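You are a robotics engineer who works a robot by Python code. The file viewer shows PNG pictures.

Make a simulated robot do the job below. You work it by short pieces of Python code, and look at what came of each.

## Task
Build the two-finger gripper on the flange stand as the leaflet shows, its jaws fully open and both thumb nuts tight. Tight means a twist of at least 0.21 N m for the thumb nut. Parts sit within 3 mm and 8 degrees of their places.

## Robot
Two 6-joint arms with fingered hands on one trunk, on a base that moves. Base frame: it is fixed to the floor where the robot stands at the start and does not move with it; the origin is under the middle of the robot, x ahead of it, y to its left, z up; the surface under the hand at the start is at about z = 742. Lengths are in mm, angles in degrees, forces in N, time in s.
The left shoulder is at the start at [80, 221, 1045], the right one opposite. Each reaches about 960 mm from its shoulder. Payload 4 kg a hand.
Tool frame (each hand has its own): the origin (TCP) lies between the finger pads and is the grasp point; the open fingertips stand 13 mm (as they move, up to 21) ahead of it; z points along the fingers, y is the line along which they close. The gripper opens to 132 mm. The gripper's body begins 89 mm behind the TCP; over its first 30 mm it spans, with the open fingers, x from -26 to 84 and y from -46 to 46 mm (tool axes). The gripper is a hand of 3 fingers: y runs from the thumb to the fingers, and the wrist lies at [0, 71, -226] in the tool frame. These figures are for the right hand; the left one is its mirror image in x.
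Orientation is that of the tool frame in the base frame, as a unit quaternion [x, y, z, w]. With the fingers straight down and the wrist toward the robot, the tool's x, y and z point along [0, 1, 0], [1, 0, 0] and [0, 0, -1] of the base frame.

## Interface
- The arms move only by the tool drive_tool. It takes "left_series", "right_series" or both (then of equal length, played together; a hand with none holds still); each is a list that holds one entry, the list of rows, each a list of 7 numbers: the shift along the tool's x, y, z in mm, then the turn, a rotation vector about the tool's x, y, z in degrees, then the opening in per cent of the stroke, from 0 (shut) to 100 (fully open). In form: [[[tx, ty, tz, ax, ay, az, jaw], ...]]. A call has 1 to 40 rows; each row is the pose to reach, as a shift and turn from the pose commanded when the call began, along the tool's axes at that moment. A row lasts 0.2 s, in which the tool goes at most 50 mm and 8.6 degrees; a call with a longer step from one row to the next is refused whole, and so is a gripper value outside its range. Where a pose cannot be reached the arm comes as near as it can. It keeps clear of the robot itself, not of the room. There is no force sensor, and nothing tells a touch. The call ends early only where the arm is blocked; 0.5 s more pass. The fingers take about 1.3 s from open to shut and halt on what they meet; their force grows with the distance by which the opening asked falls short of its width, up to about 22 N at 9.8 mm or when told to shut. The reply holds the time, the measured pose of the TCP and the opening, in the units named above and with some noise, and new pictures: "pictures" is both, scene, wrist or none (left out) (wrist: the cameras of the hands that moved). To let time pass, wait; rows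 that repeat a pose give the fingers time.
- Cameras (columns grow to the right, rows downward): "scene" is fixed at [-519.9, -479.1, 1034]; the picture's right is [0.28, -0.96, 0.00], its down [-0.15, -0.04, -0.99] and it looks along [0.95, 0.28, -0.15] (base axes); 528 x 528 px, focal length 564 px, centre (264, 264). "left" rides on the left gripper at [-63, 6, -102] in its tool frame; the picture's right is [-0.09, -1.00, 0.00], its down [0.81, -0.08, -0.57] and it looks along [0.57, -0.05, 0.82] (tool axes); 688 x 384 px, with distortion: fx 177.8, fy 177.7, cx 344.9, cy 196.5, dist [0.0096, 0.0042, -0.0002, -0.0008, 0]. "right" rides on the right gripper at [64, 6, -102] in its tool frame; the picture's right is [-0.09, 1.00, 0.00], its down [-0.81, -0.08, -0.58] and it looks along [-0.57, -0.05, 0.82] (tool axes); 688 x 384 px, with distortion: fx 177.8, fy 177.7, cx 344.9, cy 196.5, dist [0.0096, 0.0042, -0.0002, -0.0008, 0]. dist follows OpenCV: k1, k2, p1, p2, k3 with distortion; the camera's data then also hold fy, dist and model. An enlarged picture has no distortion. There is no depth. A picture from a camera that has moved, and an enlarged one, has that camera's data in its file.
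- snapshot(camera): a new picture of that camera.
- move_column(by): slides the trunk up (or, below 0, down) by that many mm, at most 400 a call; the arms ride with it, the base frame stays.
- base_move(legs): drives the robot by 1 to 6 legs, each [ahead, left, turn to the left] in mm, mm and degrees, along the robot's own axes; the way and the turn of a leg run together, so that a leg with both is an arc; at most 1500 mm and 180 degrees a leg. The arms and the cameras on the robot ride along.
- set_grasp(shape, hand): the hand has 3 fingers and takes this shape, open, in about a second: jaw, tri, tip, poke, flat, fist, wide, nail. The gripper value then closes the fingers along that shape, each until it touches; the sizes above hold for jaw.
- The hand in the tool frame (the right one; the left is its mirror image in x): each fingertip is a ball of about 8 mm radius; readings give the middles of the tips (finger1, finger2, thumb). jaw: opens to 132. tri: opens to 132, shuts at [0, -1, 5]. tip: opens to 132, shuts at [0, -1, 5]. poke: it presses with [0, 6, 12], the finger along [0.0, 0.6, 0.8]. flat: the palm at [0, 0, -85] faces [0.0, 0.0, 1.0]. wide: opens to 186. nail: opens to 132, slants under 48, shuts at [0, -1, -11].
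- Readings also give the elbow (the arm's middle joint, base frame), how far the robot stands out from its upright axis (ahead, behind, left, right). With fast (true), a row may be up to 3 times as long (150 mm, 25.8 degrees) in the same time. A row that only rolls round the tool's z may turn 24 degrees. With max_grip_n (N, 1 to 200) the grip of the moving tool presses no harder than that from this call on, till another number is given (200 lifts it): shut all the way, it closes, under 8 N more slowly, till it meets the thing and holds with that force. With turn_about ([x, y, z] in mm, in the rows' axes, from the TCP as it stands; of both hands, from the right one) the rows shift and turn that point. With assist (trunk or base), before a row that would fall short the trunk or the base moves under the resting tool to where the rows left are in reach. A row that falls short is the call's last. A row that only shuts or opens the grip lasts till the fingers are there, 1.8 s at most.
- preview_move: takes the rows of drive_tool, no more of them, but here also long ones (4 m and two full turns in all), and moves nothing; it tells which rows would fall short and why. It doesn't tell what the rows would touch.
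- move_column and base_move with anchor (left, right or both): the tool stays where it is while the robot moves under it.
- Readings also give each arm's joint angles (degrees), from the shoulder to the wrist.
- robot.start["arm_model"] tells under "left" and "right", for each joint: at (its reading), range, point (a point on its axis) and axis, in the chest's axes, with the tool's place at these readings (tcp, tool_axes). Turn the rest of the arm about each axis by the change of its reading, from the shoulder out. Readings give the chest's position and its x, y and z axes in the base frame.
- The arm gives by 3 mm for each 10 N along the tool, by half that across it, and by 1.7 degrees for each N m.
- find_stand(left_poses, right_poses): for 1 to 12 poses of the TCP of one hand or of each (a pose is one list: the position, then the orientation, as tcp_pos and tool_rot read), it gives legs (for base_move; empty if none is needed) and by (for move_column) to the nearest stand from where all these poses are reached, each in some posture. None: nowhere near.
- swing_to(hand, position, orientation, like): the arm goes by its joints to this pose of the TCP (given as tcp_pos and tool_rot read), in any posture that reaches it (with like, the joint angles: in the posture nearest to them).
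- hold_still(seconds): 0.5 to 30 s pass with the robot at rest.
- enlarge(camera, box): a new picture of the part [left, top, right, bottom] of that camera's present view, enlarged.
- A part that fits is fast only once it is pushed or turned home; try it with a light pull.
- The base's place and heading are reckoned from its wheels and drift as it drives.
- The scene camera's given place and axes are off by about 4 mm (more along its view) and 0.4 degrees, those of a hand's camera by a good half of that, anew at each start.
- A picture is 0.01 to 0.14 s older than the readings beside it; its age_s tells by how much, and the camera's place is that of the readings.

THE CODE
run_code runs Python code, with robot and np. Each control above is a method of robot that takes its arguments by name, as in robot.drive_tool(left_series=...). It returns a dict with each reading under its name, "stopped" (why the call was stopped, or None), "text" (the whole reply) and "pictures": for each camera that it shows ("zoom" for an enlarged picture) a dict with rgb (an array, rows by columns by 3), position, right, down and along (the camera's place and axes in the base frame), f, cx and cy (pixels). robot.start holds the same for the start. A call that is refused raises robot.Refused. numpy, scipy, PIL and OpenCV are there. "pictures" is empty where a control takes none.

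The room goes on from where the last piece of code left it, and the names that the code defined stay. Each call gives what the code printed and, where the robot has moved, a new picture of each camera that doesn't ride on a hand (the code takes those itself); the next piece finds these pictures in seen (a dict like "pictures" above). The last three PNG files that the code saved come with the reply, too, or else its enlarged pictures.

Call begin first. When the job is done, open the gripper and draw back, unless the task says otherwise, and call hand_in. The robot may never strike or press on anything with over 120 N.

Request:
begin()

```text
The code runs in /workdir/runs/start0.
time: 0.0
left_tcp_pos: [446.8, 597.0, 501.0]
left_tool_rot: [0.685, 0.685, 0.247, -0.003]
left_finger_gap: 131.9
left_shape: jaw
left_fingertips: [[-12.2, 74.1, 4.7], [12.4, 74.6, 4.3], [-0.2, -75.6, 4.2]]
left_joint angles: [39.6, 12.7, 0.0, 89.6, -28.1, -105.2, -39.2]
left_elbow: [171.2, 297.6, 687.0]
right_tcp_pos: [248.4, -230.6, 1102.8]
right_tool_rot: [0.707, 0.707, 0.0, -0.001]
right_finger_gap: 132.1
right_shape: jaw
right_fingertips: [[11.9, 74.0, 5.2], [-12.0, 74.3, 5.3], [0.2, -75.1, 4.1]]
right_joint angles: [2.6, 79.6, 0.0, 130.6, 1.8, 110.0, -1.4]
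right_elbow: [454.7, -239.2, 1013.7]
trunk travel left (down, up): [-298.0, 542.0]
robot x, y, heading: [0.4, 0.2, 0.0]
stands out: [530.0, 290.0, 617.0, 295.0]
chest position: [1.2, 0.3, 1045.2]
chest axes: [[1.0, 0.0, -0.0025], [0.0, 1.0, -0.0006], [0.0025, 0.0006, 1.0]]
at 0 s; pictures: scene
```

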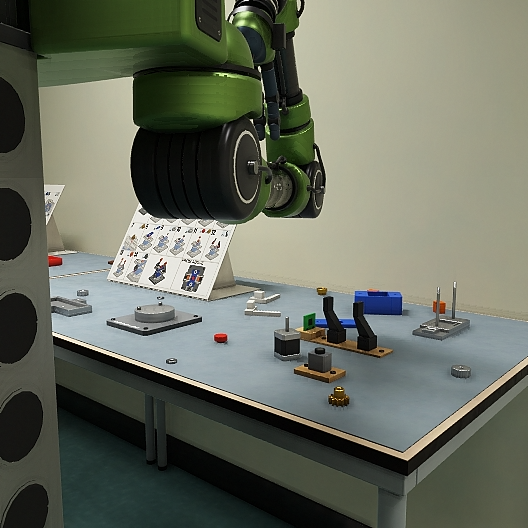

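```python
from PIL import Image
print(robot.start.keys())
import json
print(robot.start['arm_model'])
for c in ['left','right','scene']:
    r=robot.snapshot(camera=c)
    p=r['pictures'][c]
    print({k:v for k,v in p.items() if k!='rgb'})
    Image.fromarray(p['rgb']).save(f'{c}.png')
print(r['text'])
```

```text
dict_keys(['stopped', 'text', 'time', 'left_tcp_pos', 'left_tool_rot', 'left_finger_gap', 'left_shape', 'left_fingertips', 'left_joint angles', 'left_elbow', 'right_tcp_pos', 'right_tool_rot', 'right_finger_gap', 'right_shape', 'right_fingertips', 'right_joint angles', 'right_elbow', 'trunk travel left (down, up)', 'robot x, y, heading', 'stands out', 'chest position', 'chest axes', 'pictures', 'arm_model'])
{'left': {'at': [39.63, 12.72, 0.0, 89.56, -28.11, -105.16, -39.24], 'range': [[-107.0, 107.0], [-66.0, 124.0], [0.0, 0.0], [2.0, 147.0], [-164.0, 164.0], [-115.0, 115.0], [-172.0, 172.0]], 'point': [[77.1, 220.1, 104.1], [77.4, 220.2, 0.5], [96.7, 236.0, -109.2], [170.4, 296.7, -356.7], [259.0, 370.0, -370.2], [433.9, 514.9, -320.2], [409.8, 536.2, -382.4]], 'axis': [[-0.0025, -0.0006, 1.0], [0.6378, -0.7702, 0.0011], [0.0, 0.0, 0.0], [0.6378, -0.7702, 0.0011], [-0.7521, -0.623, -0.215], [0.6409, -0.6152, -0.4592], [0.3451, -0.3034, 0.8882]], 'slides': [False, False, False, False, False, False, False], 'tcp': [443.7, 597.0, -541.7], 'tool_axes': [[-0.0627, 0.9368, 0.3443], [0.9392, -0.0614, 0.3378], [0.3376, 0.3446, -0.876]]}, 'right': {'at': [2.63, 79.55, 0.0, 130.55, 1.79, 110.0, -1.4], 'range': [[-107.0, 107.0], [-66.0, 124.0], [0.0, 0.0], [2.0, 147.0], [-164.0, 164.0], [-115.0, 115.0], [-172.0, 172.0]], 'point': [[77.1, -221.6, 103.8], [77.4, -221.5, 0.2], [188.0, -226.6, -19.9], [452.7, -238.7, -29.6], [430.4, -237.8, 84.1], [313.4, -232.6, 285.0],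 [268.6, -232.5, 231.2]], 'axis': [[0.0025, 0.0006, -1.0], [-0.0459, -0.9989, -0.0007], [0.0, 0.0, 0.0], [-0.0459, -0.9989, -0.0007], [-0.5032, 0.0225, 0.8639], [-0.0189, -0.9997, 0.015], [-0.6397, 0.0005, -0.7686]], 'slides': [False, False, False, False, False, False, False], 'tcp': [243.6, -232.4, 59.1], 'tool_axes': [[0.0001, 1.0, 0.0006], [1.0, -0.0001, 0.004], [0.004, 0.0006, -1.0]]}}
{'position': array([421.7, 503.2, 568.2]), 'right': array([-0.9312, -0.0264, -0.3635]), 'down': array([-0.3126,  0.5708,  0.7593]), 'along': array([ 0.1874,  0.8207, -0.5397]), 'f': 177.8, 'cx': 344.9, 'cy': 196.5, 'fy': 177.7, 'dist': array([ 0.0096,  0.0042, -0.0002, -0.0008,  0.    ]), 'model': 'radial', 'age_s': 0.049}
{'position': array([ 254.2, -166.4, 1204.6]), 'right': array([ 9.956e-01, -9.370e-02,  3.000e-04]), 'down': array([-0.0766, -0.8132,  0.577 ]), 'along': array([-0.0538, -0.5745, -0.8168]), 'f': 177.8, 'cx': 344.9, 'cy': 196.5, 'fy': 177.7, 'dist': array([ 0.0096,  0.0042, -0.0002, -0.0008,  0.    ]), 'model': 'radial', 'age_s': 0.021}
{'position': array([-519.9, -479.1, 1034. ]), 'right': array([ 0.2839, -0.9588,  0.    ]), 'down': array([-0.1454, -0.0431, -0.9884]), 'along': array([ 0.9478,  0.2806, -0.1517]), 'f': 563.8, 'cx': 264.0, 'cy': 264.0, 'age_s': 0.051}
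taken
at 0 s; pictures: left.png, right.png, scene.png
```

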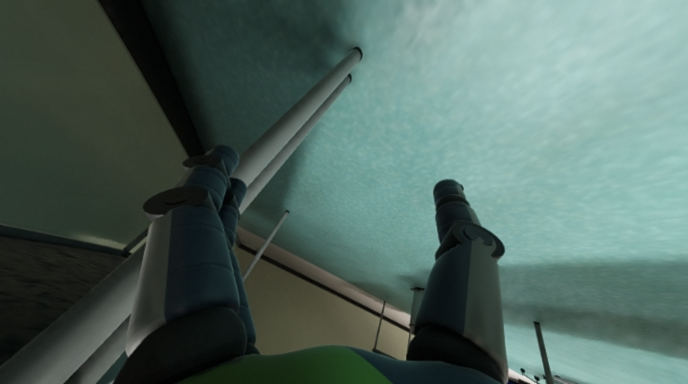

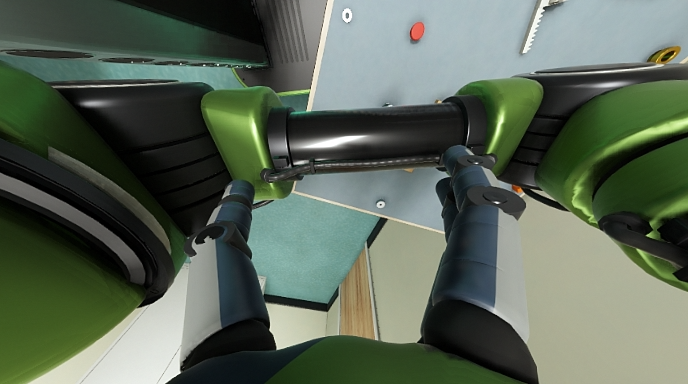

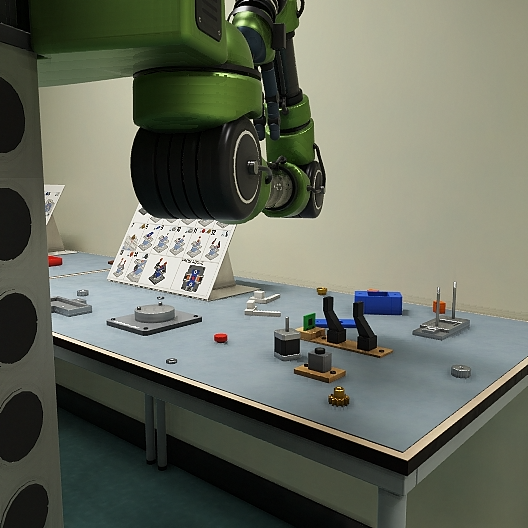

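```python
def enl(cam,box,name):
    r=robot.enlarge(camera=cam,box=box)
    p=r['pictures']['zoom']
    Image.fromarray(p['rgb']).save(name+'.png')
    print(p['rgb'].shape,{k:v for k,v in p.items() if k!='rgb'})
    return p
z1=enl('scene',[100,180,240,320],'z1')
z2=enl('scene',[260,270,400,410],'z2')
z3=enl('scene',[40,240,240,380],'z3')
```

```text
(528, 528, 3) {'position': array([-519.9, -479.1, 1034. ]), 'right': array([ 0.2839, -0.9588,  0.    ]), 'down': array([-0.1454, -0.0431, -0.9884]), 'along': array([ 0.9478,  0.2806, -0.1517]), 'f': 2126.4, 'cx': 618.5, 'cy': 316.8, 'age_s': 0.051}
(528, 528, 3) {'position': array([-519.9, -479.1, 1034. ]), 'right': array([ 0.2839, -0.9588,  0.    ]), 'down': array([-0.1454, -0.0431, -0.9884]), 'along': array([ 0.9478,  0.2806, -0.1517]), 'f': 2126.4, 'cx': 15.1, 'cy': -22.6, 'age_s': 0.051}
(528, 528, 3) {'position': array([-519.9, -479.1, 1034. ]), 'right': array([ 0.2839, -0.9588,  0.    ]), 'down': array([-0.1454, -0.0431, -0.9884]), 'along': array([ 0.9478,  0.2806, -0.1517]), 'f': 1488.5, 'cx': 591.4, 'cy': 142.6, 'age_s': 0.051}
at 0 s; pictures: z1.png, z2.png, z3.png
```

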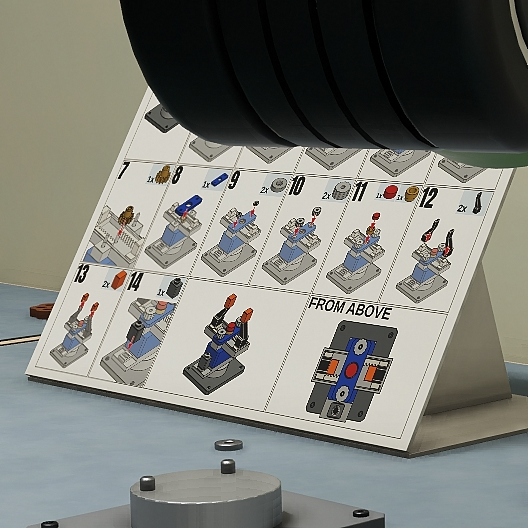

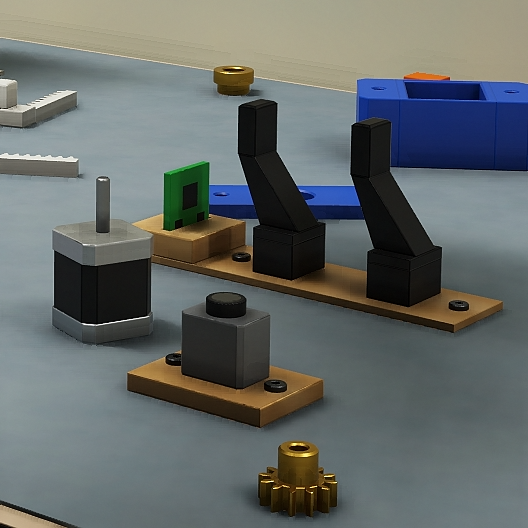

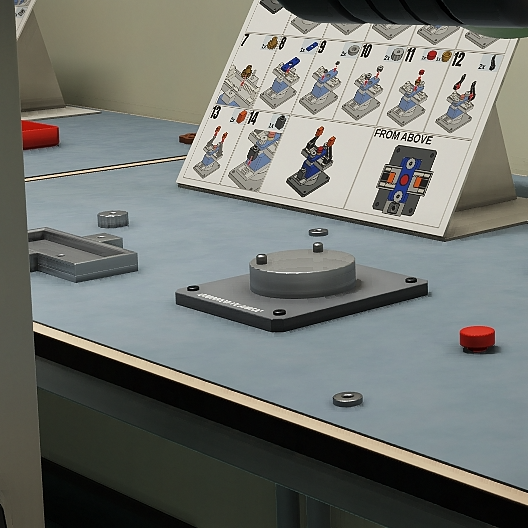

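```python
import cv2
from scipy.spatial.transform import Rotation as R, Slerp
np.set_printoptions(precision=1,suppress=True,linewidth=150)
def ray(p,u,v):
    if 'dist' in p and p['dist'] is not None and np.any(np.array(p['dist'])!=0):
        K=np.array([[p['f'],0,p['cx']],[0,p.get('fy',p['f']),p['cy']],[0,0,1.]])
        x,y=cv2.undistortPoints(np.array([[[u,v]]],float),K,np.array(p['dist'],float))[0,0]
    else:
        x=(u-p['cx'])/p['f'];y=(v-p['cy'])/p.get('fy',p['f'])
    d=np.array(p['along'])+x*np.array(p['right'])+y*np.array(p['down'])
    return np.array(p['position'],float),d/np.linalg.norm(d)
def onz(p,u,v,z=742):
    o,d=ray(p,u,v); return o+d*(z-o[2])/d[2]
def proj(p,X):
    X=np.atleast_2d(X)-np.array(p['position'])
    z=X@np.array(p['along']);x=X@np.array(p['right'])/z;y=X@np.array(p['down'])/z
    if 'dist' in p and p['dist'] is not None:
        k1,k2,p1,p2,k3=p['dist'];r2=x*x+y*y;s=1+k1*r2+k2*r2*r2+k3*r2**3
        x,y=x*s+2*p1*x*y+p2*(r2+2*x*x),y*s+p1*(r2+2*y*y)+2*p2*x*y
    return np.stack([p['cx']+p['f']*x,p['cy']+p.get('fy',p['f'])*y],1)
def tri(obs):
    A=np.zeros((3,3));b=np.zeros(3);rs=[]
    for p,u,v in obs:
        o,d=ray(p,u,v);M=np.eye(3)-np.outer(d,d);A+=M;b+=M@o;rs.append((o,M))
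    X=np.linalg.solve(A,b)
    return X,[round(float(np.linalg.norm(M@(X-o))),2) for o,M in rs]
S=robot.start['pictures']['scene']
for n,(u,v) in dict(corner_near=(408,459),edge1=(54,333),edge2=(528,362),back=(528,320),back2=(240,277),seam1=(50,277),seam2=(108,270),stand=(154,322),standc1=(107,323),standc2=(143,335),standc3=(202,321),leafL=(107,279),leafR=(208,301),washer=(172,362),washer2=(160,299),red=(221,341),motor=(287,357),cam=(320,376),pinion=(339,402),nut=(461,374),rods=(441,333),blue=(378,311),bush=(322,294),rack1=(263,315),rack2=(263,301),fing1=(336,341),fing2=(367,348),green=(309,335),nut2=(83,295),guide=(70,311)).items():
    print(n,onz(S,u,v))
```

```text
corner_near [  54.  -466.8  742. ]
edge1 [362.8 198.2 742. ]
edge2 [ 432.8 -637.8  742. ]
back [ 726.2 -680.8  742. ]
back2 [1040.4   57.1  742. ]
seam1 [880.3 597.8 742. ]
seam2 [1042.   502.7  742. ]
stand [491.3  54.7 742. ]
standc1 [457.  142.5 742. ]
standc2 [398.4  29.4 742. ]
standc3 [526.7 -36.2 742. ]
leafL [898.9 417.3 742. ]
leafR [707.2  23.8 742. ]
washer [271.  -91.4 742. ]
washer2 [694.9 144.2 742. ]
red [ 403.2 -124.8  742. ]
motor [ 347.9 -261.7  742. ]
cam [ 274.7 -330.8  742. ]
pinion [ 184.8 -373.4  742. ]
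nut [ 343.4 -532.3  742. ]
rods [ 571.5 -506.6  742. ]
blue [ 718.8 -375.4  742. ]
bush [ 865.5 -222.3  742. ]
rack1 [ 611.4 -141.9  742. ]
rack2 [ 744.5 -102.3  742. ]
fing1 [ 462.2 -324.   742. ]
fing2 [ 435.3 -382.4  742. ]
green [ 486.8 -269.1  742. ]
nut2 [682.8 351.4 742. ]
guide [525.4 277.9 742. ]
at 0 s; pictures: none, as the robot has not moved
```

```python
from scipy.optimize import least_squares
AM=robot.start['arm_model']
IDX=[0,1,3,4,5,6]
def fk(h,q,pts=False):
    m=AM[h];Rm=np.eye(3);t=np.zeros(3);P=[]
    for i in range(7):
        p=np.array(m['point'][i]);P.append(Rm@p+t)
        if i==2: continue
        a=np.array(m['axis'][i]);a=a/np.linalg.norm(a)
        Ri=R.from_rotvec(a*np.radians(q[i]-m['at'][i])).as_matrix()
        t=t+Rm@(p-Ri@p);Rm=Rm@Ri
    T=np.array(m['tool_axes']).T
    U,_,V=np.linalg.svd(T);T=U@V
    out=(Rm@np.array(m['tcp'])+t,Rm@T)
    return out+(np.array(P),) if pts else out
ST=dict(robot.start)
def upd(r):
    for k,v in r.items():
        if k not in('pictures',): ST[k]=v
    return r
def chest():
    return np.array(ST['chest position'],float),np.array(ST['chest axes'],float).T
def ik(h,pos,Rm,q0=None,ch=None,n=12):
    c,C=ch if ch is not None else chest()
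    p=C.T@(np.array(pos)-c);Rr=C.T@Rm
    rg=np.array(AM[h]['range'])[IDX]
    def f(x):
        q=np.zeros(7);q[IDX]=x
        pp,RR=fk(h,q)
        return np.r_[pp-p,200*R.from_matrix(RR@Rr.T).as_rotvec()]
    sols=[];rs=np.random.RandomState(0)
    starts=[np.clip(np.array(q0)[IDX],rg[:,0]+.01,rg[:,1]-.01)] if q0 is not None else [rg[:,0]+rs.rand(6)*(rg[:,1]-rg[:,0]) for _ in range(n)]
    for x0 in starts:
        s=least_squares(f,x0,bounds=(rg[:,0],rg[:,1]),max_nfev=60)
        if np.linalg.norm(s.fun)<1 and not any(np.abs(s.x-o[IDX]).max()<2 for o in sols):
            q=np.zeros(7);q[IDX]=s.x;sols.append(q)
    return sols
def Rdown(yaw):
    # tool z down, tool y along base heading yaw
    a=np.radians(yaw);y=np.array([np.cos(a),np.sin(a),0]);z=np.array([0,0,-1.]);return np.stack([np.cross(y,z),y,z],1)
for h in['left','right']:
    p,Rm,P=fk(h,[0,0,0,90,0,0,0],True);print(h,p,np.round(Rm,2).tolist());print(P)
import time
t=time.time()
for zc in [1045,1300,1500]:
  for yaw in [0,90,180,270]:
    for q in ik('right',[480,-100,780],Rdown(yaw),ch=(np.array([0,0,zc]),np.eye(3))):
        print(zc,yaw,q,'elbow',fk('right',q,True)[2][3]+[0,0,zc])
print(time.time()-t)
```

```text
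left [ 676.4  220.3 -320. ] [[0.0, -0.64, 0.76], [1.0, -0.0, -0.0], [0.0, 0.76, 0.64]]
[[  77.1  220.1  104.1]
 [  77.4  220.2    0.5]
 [  77.6  220.2 -112. ]
 [ 116.3  220.4 -374.4]
 [ 225.8  220.4 -412.1]
 [ 458.4  220.4 -411.5]
 [ 528.4  220.3 -411.2]]
right [ 676.4 -221.3 -320.4] [[0.0, -0.64, 0.76], [1.0, -0.0, -0.0], [0.0, 0.76, 0.64]]
[[  77.1 -221.6  103.8]
 [  77.4 -221.5    0.2]
 [  77.7 -221.5 -112.3]
 [ 116.2 -221.3 -374.7]
 [ 225.8 -221.3 -412.4]
 [ 458.4 -221.3 -411.8]
 [ 528.4 -221.3 -411.6]]
1300 180 [ -20.1   -3.     0.   112.9  -13.4  -72.3 -160.2] elbow [  95.5 -215.   923.8]
1300 270 [  -7.2    4.8    0.   104.1   40.4 -100.   107.7] elbow [ 147.  -212.6  929.9]
1300 270 [  -7.2    4.8    0.   104.1 -139.7  100.   -72.2] elbow [ 146.9 -212.6  929.9]
1500 0 [ -14.4   24.1    0.    42.8    9.6 -106.    13.8] elbow [ 259.9 -174.6 1173.8]
1500 90 [-25.6  14.7   0.   57.2 144.6  91.5 120.9] elbow [ 197.  -164.5 1147.4]
1500 90 [-25.6  14.7   0.   57.2 -35.4 -91.5 -59.1] elbow [ 197.1 -164.4 1147.4]
1500 180 [-20.1  -1.3   0.   77.2 159.7  39.7  31.6] elbow [ 106.1 -211.1 1124.6]
1500 180 [ -20.1   -1.3    0.    77.2  -20.2  -39.7 -148.5] elbow [ 106.1 -211.1 1124.6]
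1500 270 [ -7.2   7.3   0.   67.1  41.6 -73.7  85.3] elbow [ 163.  -210.6 1133.3]
1500 270 [  -7.2    7.3    0.    67.1 -138.4   73.6  -94.7] elbow [ 162.9 -210.6 1133.3]
17.210131883621216
at 0 s; pictures: none, as the robot has not moved
```

```python
JAW={'left':100.,'right':100.}
def pose(h):
    return np.array(ST[h+'_tcp_pos'],float),R.from_quat(ST[h+'_tool_rot']).as_matrix()
def joints(h): return np.array(ST[h+'_joint angles'],float)
def drive(h,rows,**kw):
    r=robot.drive_tool(**{h+'_series':[[list(map(float,x)) for x in rows]]},**kw);upd(r)
    JAW[h]=float(rows[-1][6])
    if r['stopped']: print('STOPPED',r['stopped'])
    return r
def mkrows(dp,rv,j0,j1,v=40,w=7,ease=True):
    n=int(max(1,np.ceil(np.linalg.norm(dp)/v),np.ceil(np.linalg.norm(rv)/w)))
    return [list(dp*s)+list(rv*s)+[j1] for s in np.arange(1,n+1)/n]
def moveto(h,pos=None,Rm=None,jaw=None,v=40,w=7,**kw):
    for _ in range(5):
        p,Rc=pose(h)
        dp=np.zeros(3) if pos is None else Rc.T@(np.array(pos,float)-p)
        rv=np.zeros(3) if Rm is None else np.degrees(R.from_matrix(Rc.T@Rm).as_rotvec())
        rows=mkrows(dp,rv,JAW[h],JAW[h] if jaw is None else jaw,v,w)
        r=drive(h,rows[:40],**kw)
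        if len(rows)<=40 or r['stopped']: break
    return r
def rel(h,d=(0,0,0),rot=(0,0,0),jaw=None,v=40,w=7,**kw):
    p,Rc=pose(h)
    rows=mkrows(Rc.T@np.array(d,float),Rc.T@np.array(rot,float),JAW[h],JAW[h] if jaw is None else jaw,v,w)
    return drive(h,rows,**kw)
def Rz(a): return R.from_euler('z',a,degrees=True).as_matrix()
def show(h):
    p,Rm=pose(h);print(h,p,'yaw',round(np.degrees(np.arctan2(Rm[1,1],Rm[0,1])),1),'z',np.round(Rm[:,2],3).tolist(),'gap',ST[h+'_finger_gap'],'q',joints(h),'t',ST['time'])
p,Rc=pose('left');sh=np.array([78,220,0])
for a in [15,15]:
    p,Rc=pose('left')
    r=moveto('left',Rz(a)@(p-sh)+sh,Rz(a)@Rc)
    show('left')
print(r['text'])
```

```text
left [335.1 679.8 500.2] yaw 11.1 z [0.233, 0.42, -0.877] gap 131.9 q [  54.7   12.7    0.    89.6  -28.2 -105.   -39.3] t 2.1
left [208.7 728.7 501.3] yaw 26.4 z [0.12, 0.461, -0.879] gap 131.9 q [  69.6   12.7    0.    89.8  -27.9 -105.6  -39.3] t 3.6
time: 3.6
left_tcp_pos: [208.7, 728.7, 501.3]
left_tool_rot: [0.484, 0.84, 0.237, -0.065]
left_finger_gap: 131.9
left_shape: jaw
left_fingertips: [[-12.2, 74.1, 4.7], [12.4, 74.6, 4.3], [-0.2, -75.6, 4.2]]
left_joint angles: [69.6, 12.7, 0.0, 89.8, -27.9, -105.6, -39.3]
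left_elbow: [119.7, 334.1, 689.5]
right_tcp_pos: [249.8, -229.7, 1101.9]
right_tool_rot: [0.707, 0.707, -0.001, -0.001]
right_finger_gap: 132.1
right_shape: jaw
right_fingertips: [[11.9, 74.0, 5.2], [-12.0, 74.3, 5.3], [0.2, -75.1, 4.1]]
right_joint angles: [2.5, 79.4, 0.0, 130.5, 1.7, 110.1, -1.3]
right_elbow: [455.9, -236.9, 1012.9]
left joints allow a turn about the tool's z of: [130.0, -220.0]
trunk travel left (down, up): [-298.0, 542.0]
robot x, y, heading: [0.4, 0.2, 0.0]
stands out: [528.0, 290.0, 784.0, 295.0]
chest position: [0.8, 0.6, 1045.2]
chest axes: [[1.0, -0.0001, -0.0021], [0.0001, 1.0, -0.0009], [0.0021, 0.0009, 1.0]]
at 4 s; pictures: scene
```

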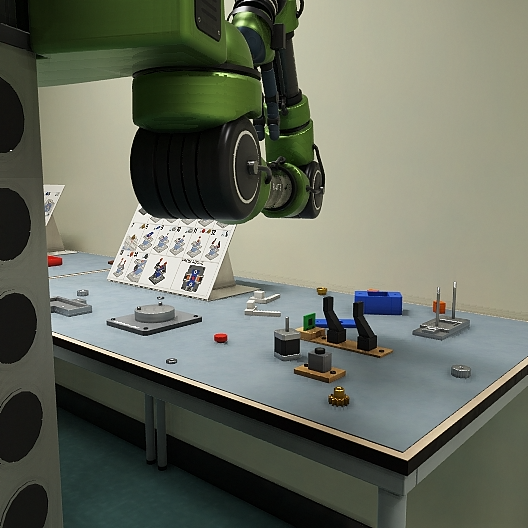

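```python
upd(robot.move_column(by=300));r=upd(robot.move_column(by=200))
print(r['text'])
def snap(c,name=None):
    r=robot.snapshot(camera=c);p=r['pictures'][c]
    if name: Image.fromarray(p['rgb']).save(name+'.png')
    return p
a=snap('left','left');b=snap('right','right')
```

```text
time: 10.8
left_tcp_pos: [210.8, 729.4, 1000.3]
left_tool_rot: [0.484, 0.84, 0.236, -0.067]
left_finger_gap: 131.9
left_shape: jaw
left_fingertips: [[-12.2, 74.1, 4.7], [12.4, 74.6, 4.3], [-0.2, -75.6, 4.2]]
left_joint angles: [69.6, 12.7, 0.0, 89.8, -28.0, -105.5, -39.3]
left_elbow: [121.8, 333.9, 1187.9]
right_tcp_pos: [250.4, -230.1, 1602.4]
right_tool_rot: [0.707, 0.707, -0.001, -0.001]
right_finger_gap: 132.1
right_shape: jaw
right_fingertips: [[11.9, 74.0, 5.2], [-12.0, 74.3, 5.3], [0.2, -75.1, 4.1]]
right_joint angles: [2.7, 79.4, 0.0, 130.6, 1.9, 110.0, -1.4]
right_elbow: [454.1, -238.0, 1514.6]
trunk travel left (down, up): [-798.0, 42.0]
robot x, y, heading: [0.4, 0.2, 0.0]
stands out: [530.0, 290.0, 785.0, 294.0]
chest position: [2.9, 0.6, 1544.7]
chest axes: [[1.0, 0.0, -0.0021], [0.0, 1.0, -0.001], [0.0021, 0.001, 1.0]]
at 11 s; pictures: scene, left.png, right.png
```

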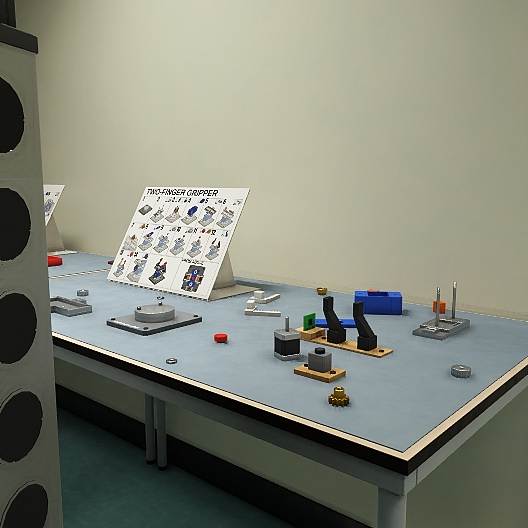

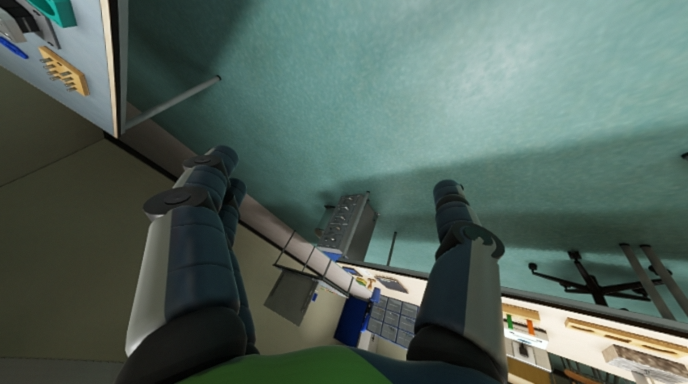

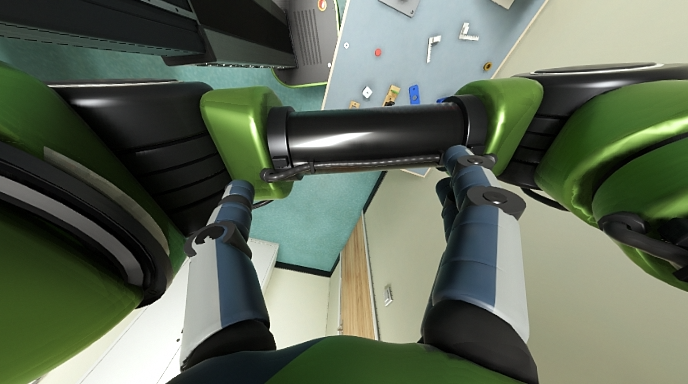

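```python
def enl(cam,box,name,verbose=False):
    r=robot.enlarge(camera=cam,box=[int(round(x)) for x in box])
    p=r['pictures']['zoom']
    if name: Image.fromarray(p['rgb']).save(name+'.png')
    if verbose: print(p['rgb'].shape,{k:v for k,v in p.items() if k!='rgb'})
    return p
S=snap('scene')
z1=enl('scene',[130,180,200,250],'z1')
z2=enl('scene',[180,180,255,255],'z2')
z3=enl('scene',[400,270,490,360],'z3')
for yaw in [155,245]:
    print(yaw,ik('right',[500,-150,1050],Rdown(yaw),n=8))
```

```text
155 [array([-15.8,   0.6,   0. , 113.5, 154.9,  82.5,  37. ]), array([ -15.8,    0.6,    0. ,  113.5,  -25.1,  -82.5, -143. ])]
245 [array([ -1. ,   3.6,   0. , 110.1,  35.4, -92.8, 124.5]), array([  -1. ,    3.6,    0. ,  110.1, -144.7,   92.8,  -55.5])]
at 11 s; pictures: z1.png, z2.png, z3.png
```

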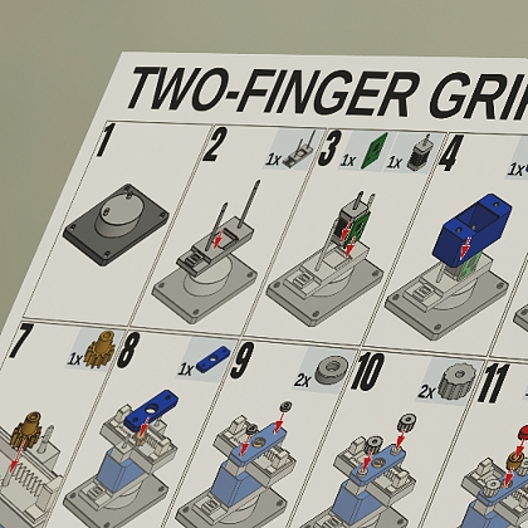

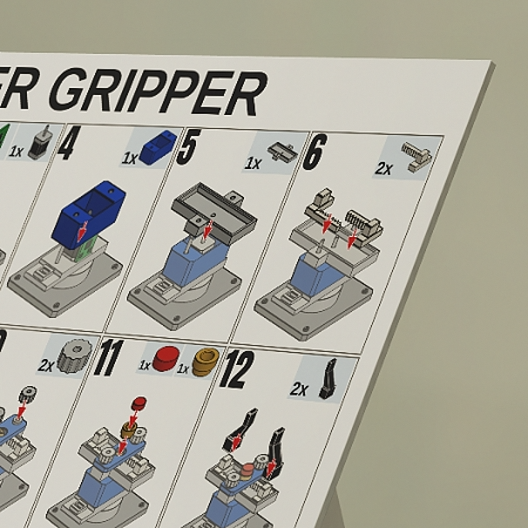

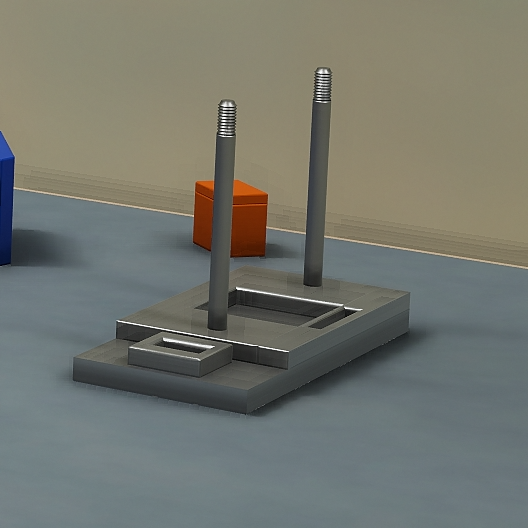

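```python
def quat(Rm): return [float(x) for x in R.from_matrix(Rm).as_quat()]
def swing(h,pos,Rm,like=None):
    kw={} if like is None else dict(like=[float(x) for x in like])
    r=robot.swing_to(hand=h,position=[float(x) for x in pos],orientation=quat(Rm),**kw);upd(r)
    if r['stopped']: print('STOPPED',r['stopped'])
    return r
s=ik('right',[420,-250,1100],Rdown(100),q0=[0,0,0,110,-35,-90,-70]);print(s)
try:
    r=swing('right',[420,-250,1100],Rdown(100),s[0] if s else [0,0,0,110,-35,-100,-70])
    print(r['text'])
except robot.Refused as e: print(e)
b=snap('right','right')
```

```text
[array([  -7.1,   -2.2,    0. ,  125.6,  -44.3, -113.3, -114.9])]
time: 19.4
left_tcp_pos: [209.9, 729.3, 1002.0]
left_tool_rot: [0.484, 0.84, 0.236, -0.067]
left_finger_gap: 131.9
left_shape: jaw
left_fingertips: [[-12.2, 74.1, 4.7], [12.4, 74.6, 4.3], [-0.2, -75.6, 4.2]]
left_joint angles: [69.5, 12.7, 0.0, 89.8, -28.0, -105.6, -39.3]
left_elbow: [121.8, 333.9, 1187.9]
right_tcp_pos: [419.4, -249.3, 1099.3]
right_tool_rot: [-0.089, 0.996, 0.001, 0.0]
right_finger_gap: 132.1
right_shape: jaw
right_fingertips: [[11.9, 74.0, 5.2], [-12.0, 74.3, 5.3], [0.2, -75.1, 4.1]]
right_joint angles: [-6.8, -2.4, 0.0, 126.0, -44.1, -113.0, -115.2]
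right_elbow: [102.9, -219.1, 1167.2]
trunk travel left (down, up): [-798.0, 42.0]
robot x, y, heading: [0.4, 0.2, 0.0]
stands out: [465.0, 290.0, 785.0, 337.0]
chest position: [2.7, 1.7, 1545.1]
chest axes: [[1.0, 0.0, -0.0013], [0.0, 1.0, -0.001], [0.0013, 0.001, 1.0]]
at 19 s; pictures: scene, right.png
```

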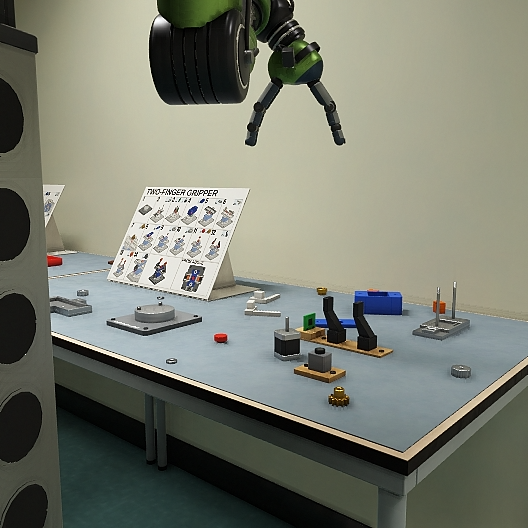

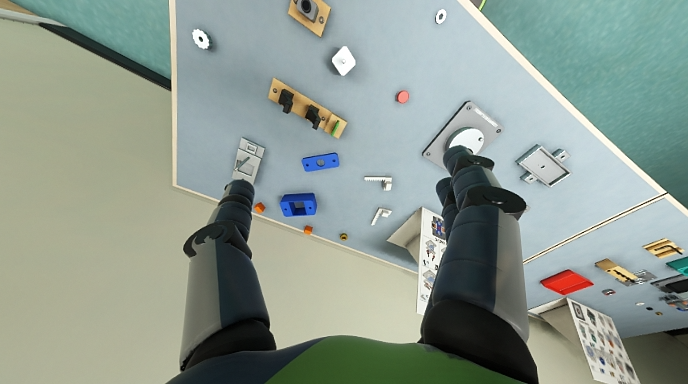

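```python
from PIL import ImageDraw
def ortho(p,c,half,z,res=None,name=None,grid=50,yaw=0,n=900):
    # top view: up = heading yaw, left = yaw+90
    res=2*half/n
    a=np.radians(yaw);ex=np.array([np.cos(a),np.sin(a),0]);ey=np.array([-np.sin(a),np.cos(a),0])
    s=(np.arange(n)-(n-1)/2)*res
    U,V=np.meshgrid(s,s)
    X=np.array([c[0],c[1],z])-V[...,None]*ex-U[...,None]*ey
    uv=proj(p,X.reshape(-1,3)).reshape(n,n,2).astype(np.float32)
    zz=(X-np.array(p['position']))@np.array(p['along'])
    uv[zz<=1]=-100
    im=cv2.remap(p['rgb'],uv[...,0]-PO,uv[...,1]-PO,cv2.INTER_CUBIC)
    I=Image.fromarray(im)
    if grid:
        d=ImageDraw.Draw(I,'RGBA')
        cx=np.dot(ex[:2],c[:2]);cy=np.dot(ey[:2],c[:2])
        for g in np.arange(np.ceil((cx-half)/grid)*grid,cx+half,grid):
            v=(n-1)/2-(g-cx)/res;d.line([(0,v),(n,v)],fill=(255,255,0,70));d.text((2,v),f'{g:.0f}',fill=(255,255,0,255))
        for g in np.arange(np.ceil((cy-half)/grid)*grid,cy+half,grid):
            u=(n-1)/2-(g-cy)/res;d.line([(u,0),(u,n)],fill=(255,255,0,70));d.text((u+2,2),f'{g:.0f}',fill=(255,255,0,255))
    if name: I.save(name+'.png')
    return im
PO=0.5
ortho(b,(520,0),700,742,name='map',grid=100)
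print([onz(b,u,v) for u,v in [(172,186),(169,5),(463,0),(668,194),(415,272)]])
```

```text
[array([ 684.9, -743.1,  742. ]), array([ 295.1, -568.4,  742. ]), array([240.9, -55.5, 742. ]), array([588.4, 731.3, 742. ]), array([1068. ,  126.4,  742. ])]
at 19 s; pictures: map.png
```

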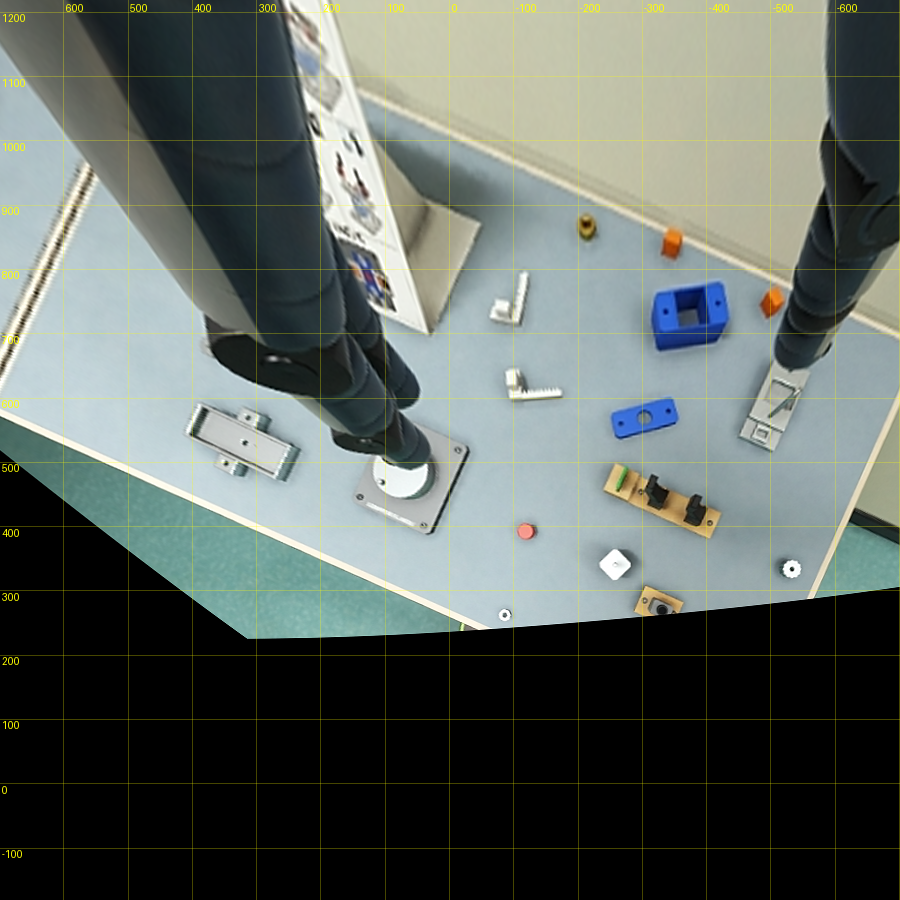

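```python
REF={}
for h in ['left','right']:
    q0=np.array([0,0,0,90,0,0,0.]);p0,R0,P=fk(h,q0,True);ax=[]
    for i in IDX:
        q=q0.copy();q[i]+=1;ax.append(np.degrees(R.from_matrix(fk(h,q)[1]@R0.T).as_rotvec()))
    ax=np.array(ax)
    REF[h]=dict(R0=R0,sh=P[1],ua=P[3]-P[1],fa=P[5]-P[3],wt=R0.T@(P[5]-p0),s=[np.sign(ax[0,2]),np.sign(ax[1,1]),np.sign(ax[2,1]),np.sign(ax[3,0]),np.sign(ax[4,1]),np.sign(ax[5,0])])
    print(h,np.round(ax,2).tolist(),REF[h]['wt'],REF[h]['s'])
def Ry(a):
    c,s=np.cos(np.radians(a)),np.sin(np.radians(a));return np.array([[c,0,s],[0,1,0],[-s,0,c]])
def Rz(a):
    c,s=np.cos(np.radians(a)),np.sin(np.radians(a));return np.array([[c,-s,0],[s,c,0],[0,0,1]])
def Rx(a):
    c,s=np.cos(np.radians(a)),np.sin(np.radians(a));return np.array([[1,0,0],[0,c,-s],[0,s,c]])
def aik(h,pos,Rm,ch=None,branch=-1):
    # returns q, margin(deg), elbow (base)
    c,C=ch if ch is not None else chest();F=REF[h];s=F['s']
    Rr=C.T@Rm;w=C.T@(np.array(pos,float)-c)+Rr@F['wt']-F['sh']
    az=np.degrees(np.arctan2(w[1],w[0]));r=np.hypot(w[0],w[1]);D=np.hypot(r,w[2])
    L1=np.hypot(F['ua'][0],F['ua'][2]);L2=np.hypot(F['fa'][0],F['fa'][2])
    if D>L1+L2-1 or D<abs(L1-L2)+1: return None,-(D-L1-L2+20),None
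    a1=np.degrees(np.arctan2(F['ua'][2],F['ua'][0]));a2=np.degrees(np.arctan2(F['fa'][2],F['fa'][0]))
    el=np.degrees(np.arctan2(w[2],r))
    e1=el-np.degrees(np.arccos((L1**2+D**2-L2**2)/(2*L1*D)));e2=el+np.degrees(np.arccos((L2**2+D**2-L1**2)/(2*L2*D)))
    q2=e1-a1;q4=90+(e2-a2)-q2
    M=(Rz(az)@Ry(-(e2-a2))).T@Rr@F['R0'].T
    b=np.degrees(np.arccos(np.clip(M[0,0],-1,1)))
    best=None
    for sg in (1,-1):
        if np.sign(sg*s[4])!=branch: continue
        a=np.degrees(np.arctan2(sg*M[1,0],-sg*M[2,0]));g=np.degrees(np.arctan2(sg*M[0,1],sg*M[0,2]))
        q=np.array([az*s[0],q2,0,q4,a*s[3],sg*b*s[4],g*s[5]])
    rg=np.array(AM[h]['range']);m=np.minimum(q-rg[:,0],rg[:,1]-q)[IDX].min()
    elb=c+C@(F['sh']+Rz(az)@np.array([L1*np.cos(np.radians(e1)),0,L1*np.sin(np.radians(e1))]))
    return q,m,elb
for h in ['left','right']: print(aik(h,*pose(h)),joints(h),ST[h+'_elbow'])
TH=-24.2
def chT(n,t,z,hd=0): return (Rz(TH)@np.array([n,t,z]),Rz(TH+hd))
def W(n,t,z): return Rz(TH)@np.array([n,t,z])
def yawrange(h,pos,ch,mm=3):
    return ''.join('#' if aik(h,pos,Rdown(TH+y),ch)[1]>mm else '.' for y in range(-180,180,10))
for n0,t0 in [(0,250),(60,300),(120,300),(180,300),(120,470)]:
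  for zc in [1450,1580]:
    print(n0,t0,zc,[yawrange('right',W(412,249,z),chT(n0,t0,zc)) for z in (780,870,950)])
```

```text
left [[-0.0, -0.0, 1.0], [-0.0, -1.0, -0.0], [-0.0, -1.0, -0.0], [-1.0, 0.0, -0.0], [-0.0, -1.0, -0.0], [-1.0, 0.0, -0.0]] [   0.    70.7 -225.6] [np.float64(1.0), np.float64(-1.0), np.float64(-1.0), np.float64(-1.0), np.float64(-1.0), np.float64(-1.0)]
right [[0.0, 0.0, -1.0], [-0.0, -1.0, -0.0], [-0.0, -1.0, -0.0], [1.0, -0.0, 0.0], [-0.0, -1.0, -0.0], [1.0, -0.0, 0.0]] [  -0.1   70.7 -225.6] [np.float64(-1.0), np.float64(-1.0), np.float64(-1.0), np.float64(1.0), np.float64(-1.0), np.float64(1.0)]
(array([  69.3,   12.8,    0. ,   89.4,  -28.2, -105.6,  -38.9]), np.float64(9.379433406062745), array([ 122.5,  334.8, 1188.1])) [  69.5   12.7    0.    89.8  -28.  -105.6  -39.3] [121.8, 333.9, 1187.9]
(array([  -6.9,   -2.4,    0. ,  125.6,  -44.1, -112.8, -114.9]), np.float64(2.1727683303242173), array([ 102.4, -217.4, 1169.2])) [  -6.8   -2.4    0.   126.   -44.1 -113.  -115.2] [102.9, -219.1, 1167.2]
0 250 1450 ['###.#############..........#########', '###..#########...............#######', '###..########..................#####']
0 250 1580 ['###.###########.............########', '###.################################', '###..###########............########']
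60 300 1450 ['###.############...........#########', '###.##########................######', '###..#######...................#####']
60 300 1580 ['###.################################', '###.##############.......###########', '###.###########.............########']
120 300 1450 ['####.############...........########', '####.#########................######', '####.########...................####']
120 300 1580 ['####.###############################', '####.#############........##########', '####.##########..............#######']
180 300 1450 ['#####.############...........#######', '#####.#########................#####', '#####.#######....................###']
180 300 1580 ['#####.##############################', '#####.#############........#########', '#####.##########..............######']
120 470 1450 ['.############...........############', '.#########.................#########', '.########...................########']
120 470 1580 ['.###################################', '.##############........#############', '.###########.............###########']
at 19 s; pictures: none, as the robot has not moved
```

```python
upd(robot.move_column(by=35))
r=upd(robot.base_move(legs=[[0,0,TH],[0,300,0],[120,0,0]]))
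print(r['text'])
a=snap('left','left');b=snap('right','right')
```

```text
time: 26.1
left_tcp_pos: [712.4, 805.8, 1037.5]
left_tool_rot: [0.646, 0.722, 0.246, -0.015]
left_finger_gap: 131.9
left_shape: jaw
left_fingertips: [[-12.2, 74.1, 4.7], [12.4, 74.6, 4.3], [-0.2, -75.6, 4.2]]
left_joint angles: [69.5, 12.8, 0.0, 90.2, -28.1, -106.0, -39.4]
left_elbow: [473.5, 477.9, 1221.2]
right_tcp_pos: [508.8, -174.3, 1134.7]
right_tool_rot: [0.117, 0.993, 0.0, 0.001]
right_finger_gap: 132.1
right_shape: jaw
right_fingertips: [[11.9, 74.0, 5.2], [-12.0, 74.3, 5.3], [0.2, -75.1, 4.1]]
right_joint angles: [-6.8, -2.2, 0.0, 126.2, -44.2, -113.3, -115.5]
right_elbow: [234.3, -18.8, 1202.0]
trunk travel left (down, up): [-830.0, 10.0]
robot x, y, heading: [224.6, 220.5, -24.0]
stands out: [465.0, 290.0, 785.0, 337.0]
chest position: [228.8, 223.6, 1577.8]
chest axes: [[0.9152, -0.4029, -0.0006], [0.4029, 0.9152, -0.001], [0.0009, 0.0007, 1.0]]
at 26 s; pictures: scene, left.png, right.png
```

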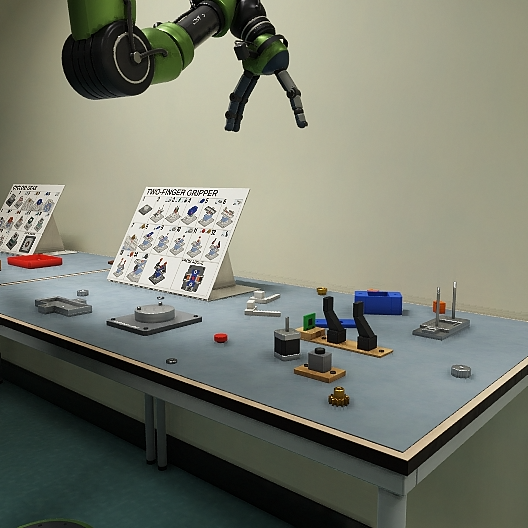

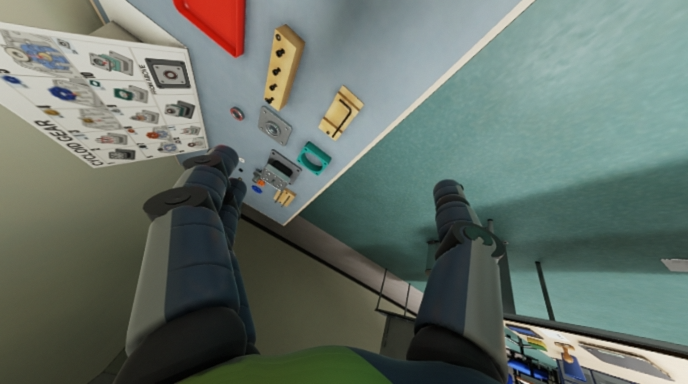

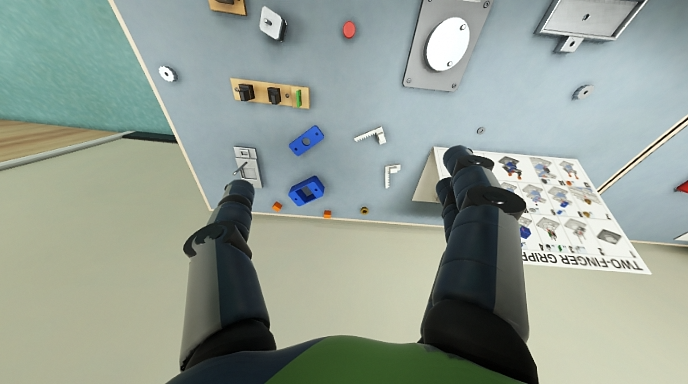

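```python
G=Rz(TH);GO=np.zeros(3)   # base = G@table+GO
def toT(p): return G.T@(np.array(p,float)-GO)
def pose(h):
    return toT(ST[h+'_tcp_pos']),G.T@R.from_quat(ST[h+'_tool_rot']).as_matrix()
def chest():
    return toT(ST['chest position']),G.T@np.array(ST['chest axes'],float).T
def camT(p):
    q=dict(p);q['position']=toT(p['position'])
    for k in('right','down','along'): q[k]=G.T@np.array(p[k],float)
    return q
def save(p,name,flip):
    if name: Image.fromarray(p['rgb'][::-1,::-1] if flip else p['rgb']).save(name+'.png')
def snap(c,name=None,flip=False):
    p=camT(robot.snapshot(camera=c)['pictures'][c]);save(p,name,flip);p['cam']=c
    if c!='scene': p['tool']=pose(c)
    return p
def enl(c,box,name=None,flip=False):
    p=camT(robot.enlarge(camera=c,box=[int(round(x)) for x in box])['pictures']['zoom']);save(p,name,flip);p['cam']=c
    if c!='scene': p['tool']=pose(c)
    return p
def swing(h,pos,Rm,like=None):
    kw={} if like is None else dict(like=[float(x) for x in like])
    r=robot.swing_to(hand=h,position=[float(x) for x in G@np.array(pos,float)+GO],orientation=quat(G@Rm),**kw);upd(r)
    if r['stopped']: print('STOPPED',r['stopped'])
    return r
def tilt(h,yaw,t):
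    # tool down with y along yaw, then fingers tilted by t deg toward where the camera looks
    return Rdown(yaw)@Ry(-t if h=='right' else t)
def checkpath(h,pos,Rm,p0=None,R0=None,ch=None):
    if p0 is None: p0,R0=pose(h)
    rv=R.from_matrix(R0.T@Rm).as_rotvec();ms=[];qs=[]
    for s in np.linspace(0,1,25):
        q,m,e=aik(h,p0+(np.array(pos)-p0)*s,R0@R.from_rotvec(rv*s).as_matrix(),ch);ms.append(m);qs.append(q)
    jump=max([np.abs(a-b).max() for a,b in zip(qs,qs[1:]) if a is not None and b is not None] or [0])
    return round(min(ms[1:]),1),round(jump,1),qs[-1]
show('left');show('right');print(chest())
for t in [0,20,35,45]:
    Rm=tilt('left',-90,t);print(t,Rm[:,2],checkpath('left',[500,560,1000],Rm))
```

```text
left [ 319.5 1027.  1037.5] yaw 26.9 z [0.117, 0.463, -0.878] gap 131.9 q [  69.5   12.8    0.    90.2  -28.1 -106.   -39.4] t 26.1
right [ 535.5   49.6 1134.7] yaw 100.8 z [0.002, 0.001, -1.0] gap 132.1 q [  -6.8   -2.2    0.   126.2  -44.2 -113.3 -115.5] t 26.1
(array([ 117. ,  297.7, 1577.8]), array([[ 1., -0.,  0.],
       [ 0.,  1.,  0.],
       [-0., -0.,  1.]]))
0 [ 0.  0. -1.] (np.float64(9.5), np.float64(4.0), array([  -5.8,  -11.2,    0. ,  111.2,  -40.9, -101.1,  -92.4]))
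20 [ 0.3  0.  -0.9] (np.float64(10.3), np.float64(4.4), array([ -7.6, -23.2,   0. , 118.4, -42.6, -83.4, -74.9]))
35 [ 0.6  0.  -0.8] (np.float64(10.9), np.float64(4.8), array([ -9.6, -31. ,   0. , 118.5, -49.2, -69.1, -56.9]))
45 [ 0.7  0.  -0.7] (np.float64(11.2), np.float64(5.2), array([-11.4, -34.8,   0. , 116.1, -57.4, -61. , -41.4]))
at 26 s; pictures: none, as the robot has not moved
```

```python
def go(h,pos=None,Rm=None,**kw):
    p,Rc=pose(h)
    if pos is None: pos=p
    if Rm is None: Rm=Rc
    m,j,q=checkpath(h,np.array(pos,float),Rm)
    if m<1 or j>40: raise Exception(f'path bad {m} {j} {q}')
    return moveto(h,pos,Rm,**kw)
go('left',[520,540,980],tilt('left',-90,35));show('left')
a=snap('left','left',True)
```

```text
left [ 431.7  753.1 1005.3] yaw -40.4 z [0.498, 0.32, -0.806] gap 131.9 q [ 33.2 -25.9   0.  118.9 -37.8 -76.  -54.3] t 29.1
at 29 s; pictures: scene, left.png
```

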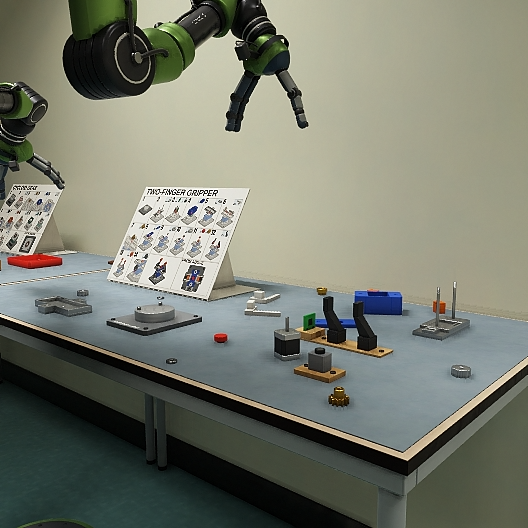

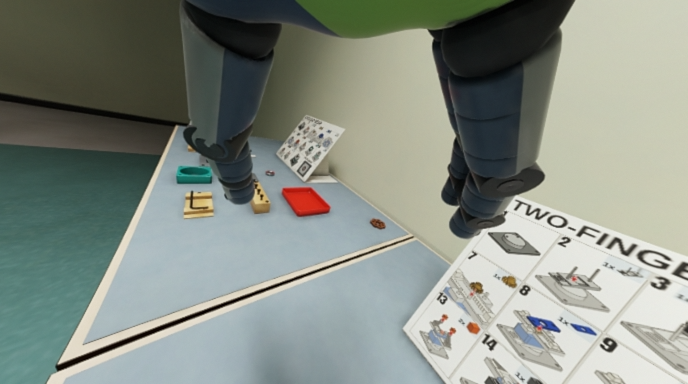

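```python
print(ST['text'])
```

```text
time: 29.1
left_tcp_pos: [702.5, 509.9, 1005.3]
left_tool_rot: [0.92, 0.239, 0.31, 0.033]
left_finger_gap: 131.9
left_shape: jaw
left_fingertips: [[-12.2, 74.1, 4.7], [12.4, 74.6, 4.3], [-0.2, -75.6, 4.2]]
left_joint angles: [33.2, -25.9, 0.0, 118.9, -37.8, -76.0, -54.3]
left_elbow: [261.1, 371.9, 1223.5]
left hand out of reach, approached as far as the arm can: row 10 (row 10: the arm would meet the robot's body; short by 15.0 mm and 3.0 degrees)
right_tcp_pos: [509.8, -177.1, 1134.0]
right_tool_rot: [0.117, 0.993, 0.001, 0.001]
right_finger_gap: 132.1
right_shape: jaw
right_fingertips: [[11.9, 74.0, 5.2], [-12.0, 74.3, 5.3], [0.2, -75.1, 4.1]]
right_joint angles: [-6.8, -2.2, 0.0, 126.2, -44.2, -113.3, -115.5]
right_elbow: [234.3, -18.8, 1202.0]
left joints allow a turn about the tool's z of: [0.0, -240.0]
trunk travel left (down, up): [-830.0, 10.0]
robot x, y, heading: [224.7, 220.4, -24.0]
stands out: [465.0, 290.0, 519.0, 338.0]
chest position: [228.6, 221.3, 1577.8]
chest axes: [[0.9152, -0.403, -0.001], [0.403, 0.9152, 0.0], [0.0009, -0.0003, 1.0]]
at 29 s; pictures: none, as the robot has not moved
```

```python
def notes(r):
    return [l for l in r['text'].split('\n') if any(k in l for k in('reach','short','block','back','slip','refus','stop')) ]
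def drive(h,rows,**kw):
    r=robot.drive_tool(**{h+'_series':[[list(map(float,x)) for x in rows]]},**kw);upd(r)
    JAW[h]=float(rows[-1][6])
    if r['stopped']: print('STOPPED',r['stopped'])
    for l in notes(r): print('NOTE',l)
    return r
def preview(h,pos,Rm):
    p,Rc=pose(h)
    dp=Rc.T@(np.array(pos,float)-p);rv=np.degrees(R.from_matrix(Rc.T@Rm).as_rotvec())
    n=int(min(40,max(1,np.ceil(np.linalg.norm(dp)/40),np.ceil(np.linalg.norm(rv)/7))))
    rows=[[float(x) for x in list(dp*s)+list(rv*s)+[JAW[h]]] for s in np.arange(1,n+1)/n]
    return robot.preview_move(**{h+'_series':[rows]})
r=preview('left',[520,540,980],tilt('left',-90,35));print(r.keys(),r['text'])
r=preview('left',[520,600,1000],tilt('left',-90,10));print(r.keys(),r['text'])
```

```text
dict_keys(['stopped', 'text', 'left hand would fall short', 'left fingertips at the last pose, as now bent (base frame)', 'pictures']) left hand would fall short: row 1, 2, 3, 4, 5, 6, 7, 8 (row 1: the arm would meet the robot's body; short by 27.0 mm and 6.0 degrees; another posture of the arm reaches the last pose; with assist the robot looks for a place from which the rows are in reach)
left fingertips at the last pose, as now bent (base frame): [[659.0, 215.0, 968.0], [677.0, 207.0, 981.0], [729.0, 347.0, 976.0]]
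dict_keys(['stopped', 'text', 'every row is in reach', 'left fingertips at the last pose, as now bent (base frame)', 'pictures']) every row is in reach
left fingertips at the last pose, as now bent (base frame): [[680.0, 271.0, 992.0], [702.0, 262.0, 996.0], [752.0, 402.0, 995.0]]
at 29 s; pictures: scene
```

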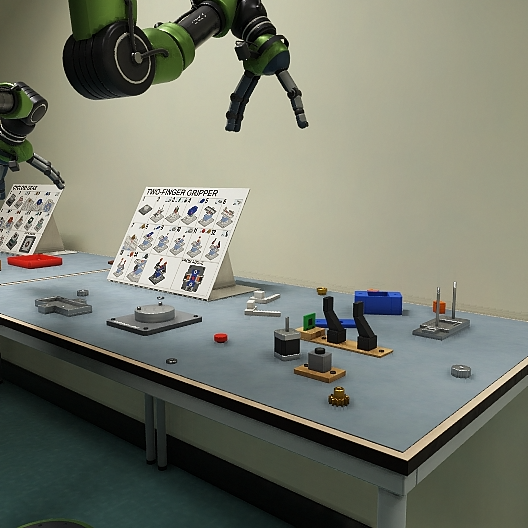

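```python
def okp(h,pos,Rm,verbose=True):
    r=preview(h,pos,Rm)
    if 'every row is in reach' in r: return True
    if verbose: print(r['text'].split('\n')[0])
    return False
def go(h,pos=None,Rm=None,**kw):
    p,Rc=pose(h)
    if pos is None: pos=p
    if Rm is None: Rm=Rc
    m,j,q=checkpath(h,np.array(pos,float),Rm)
    if m<0.5 or j>40: raise Exception(f'path bad {m} {j} {q}')
    if not okp(h,pos,Rm): raise Exception('preview bad')
    return moveto(h,pos,Rm,**kw)
go('left',[520,600,1000],tilt('left',-90,10))
go('left',[580,530,980],tilt('left',-90,25));show('left')
a=snap('left','left',True)
```

```text
left [580.5 527.5 980.2] yaw -90.5 z [0.425, -0.008, -0.905] gap 131.9 q [-11.9 -13.4   0.  106.7 -44.3 -80.9 -67.2] t 32.8
at 33 s; pictures: scene, left.png
```

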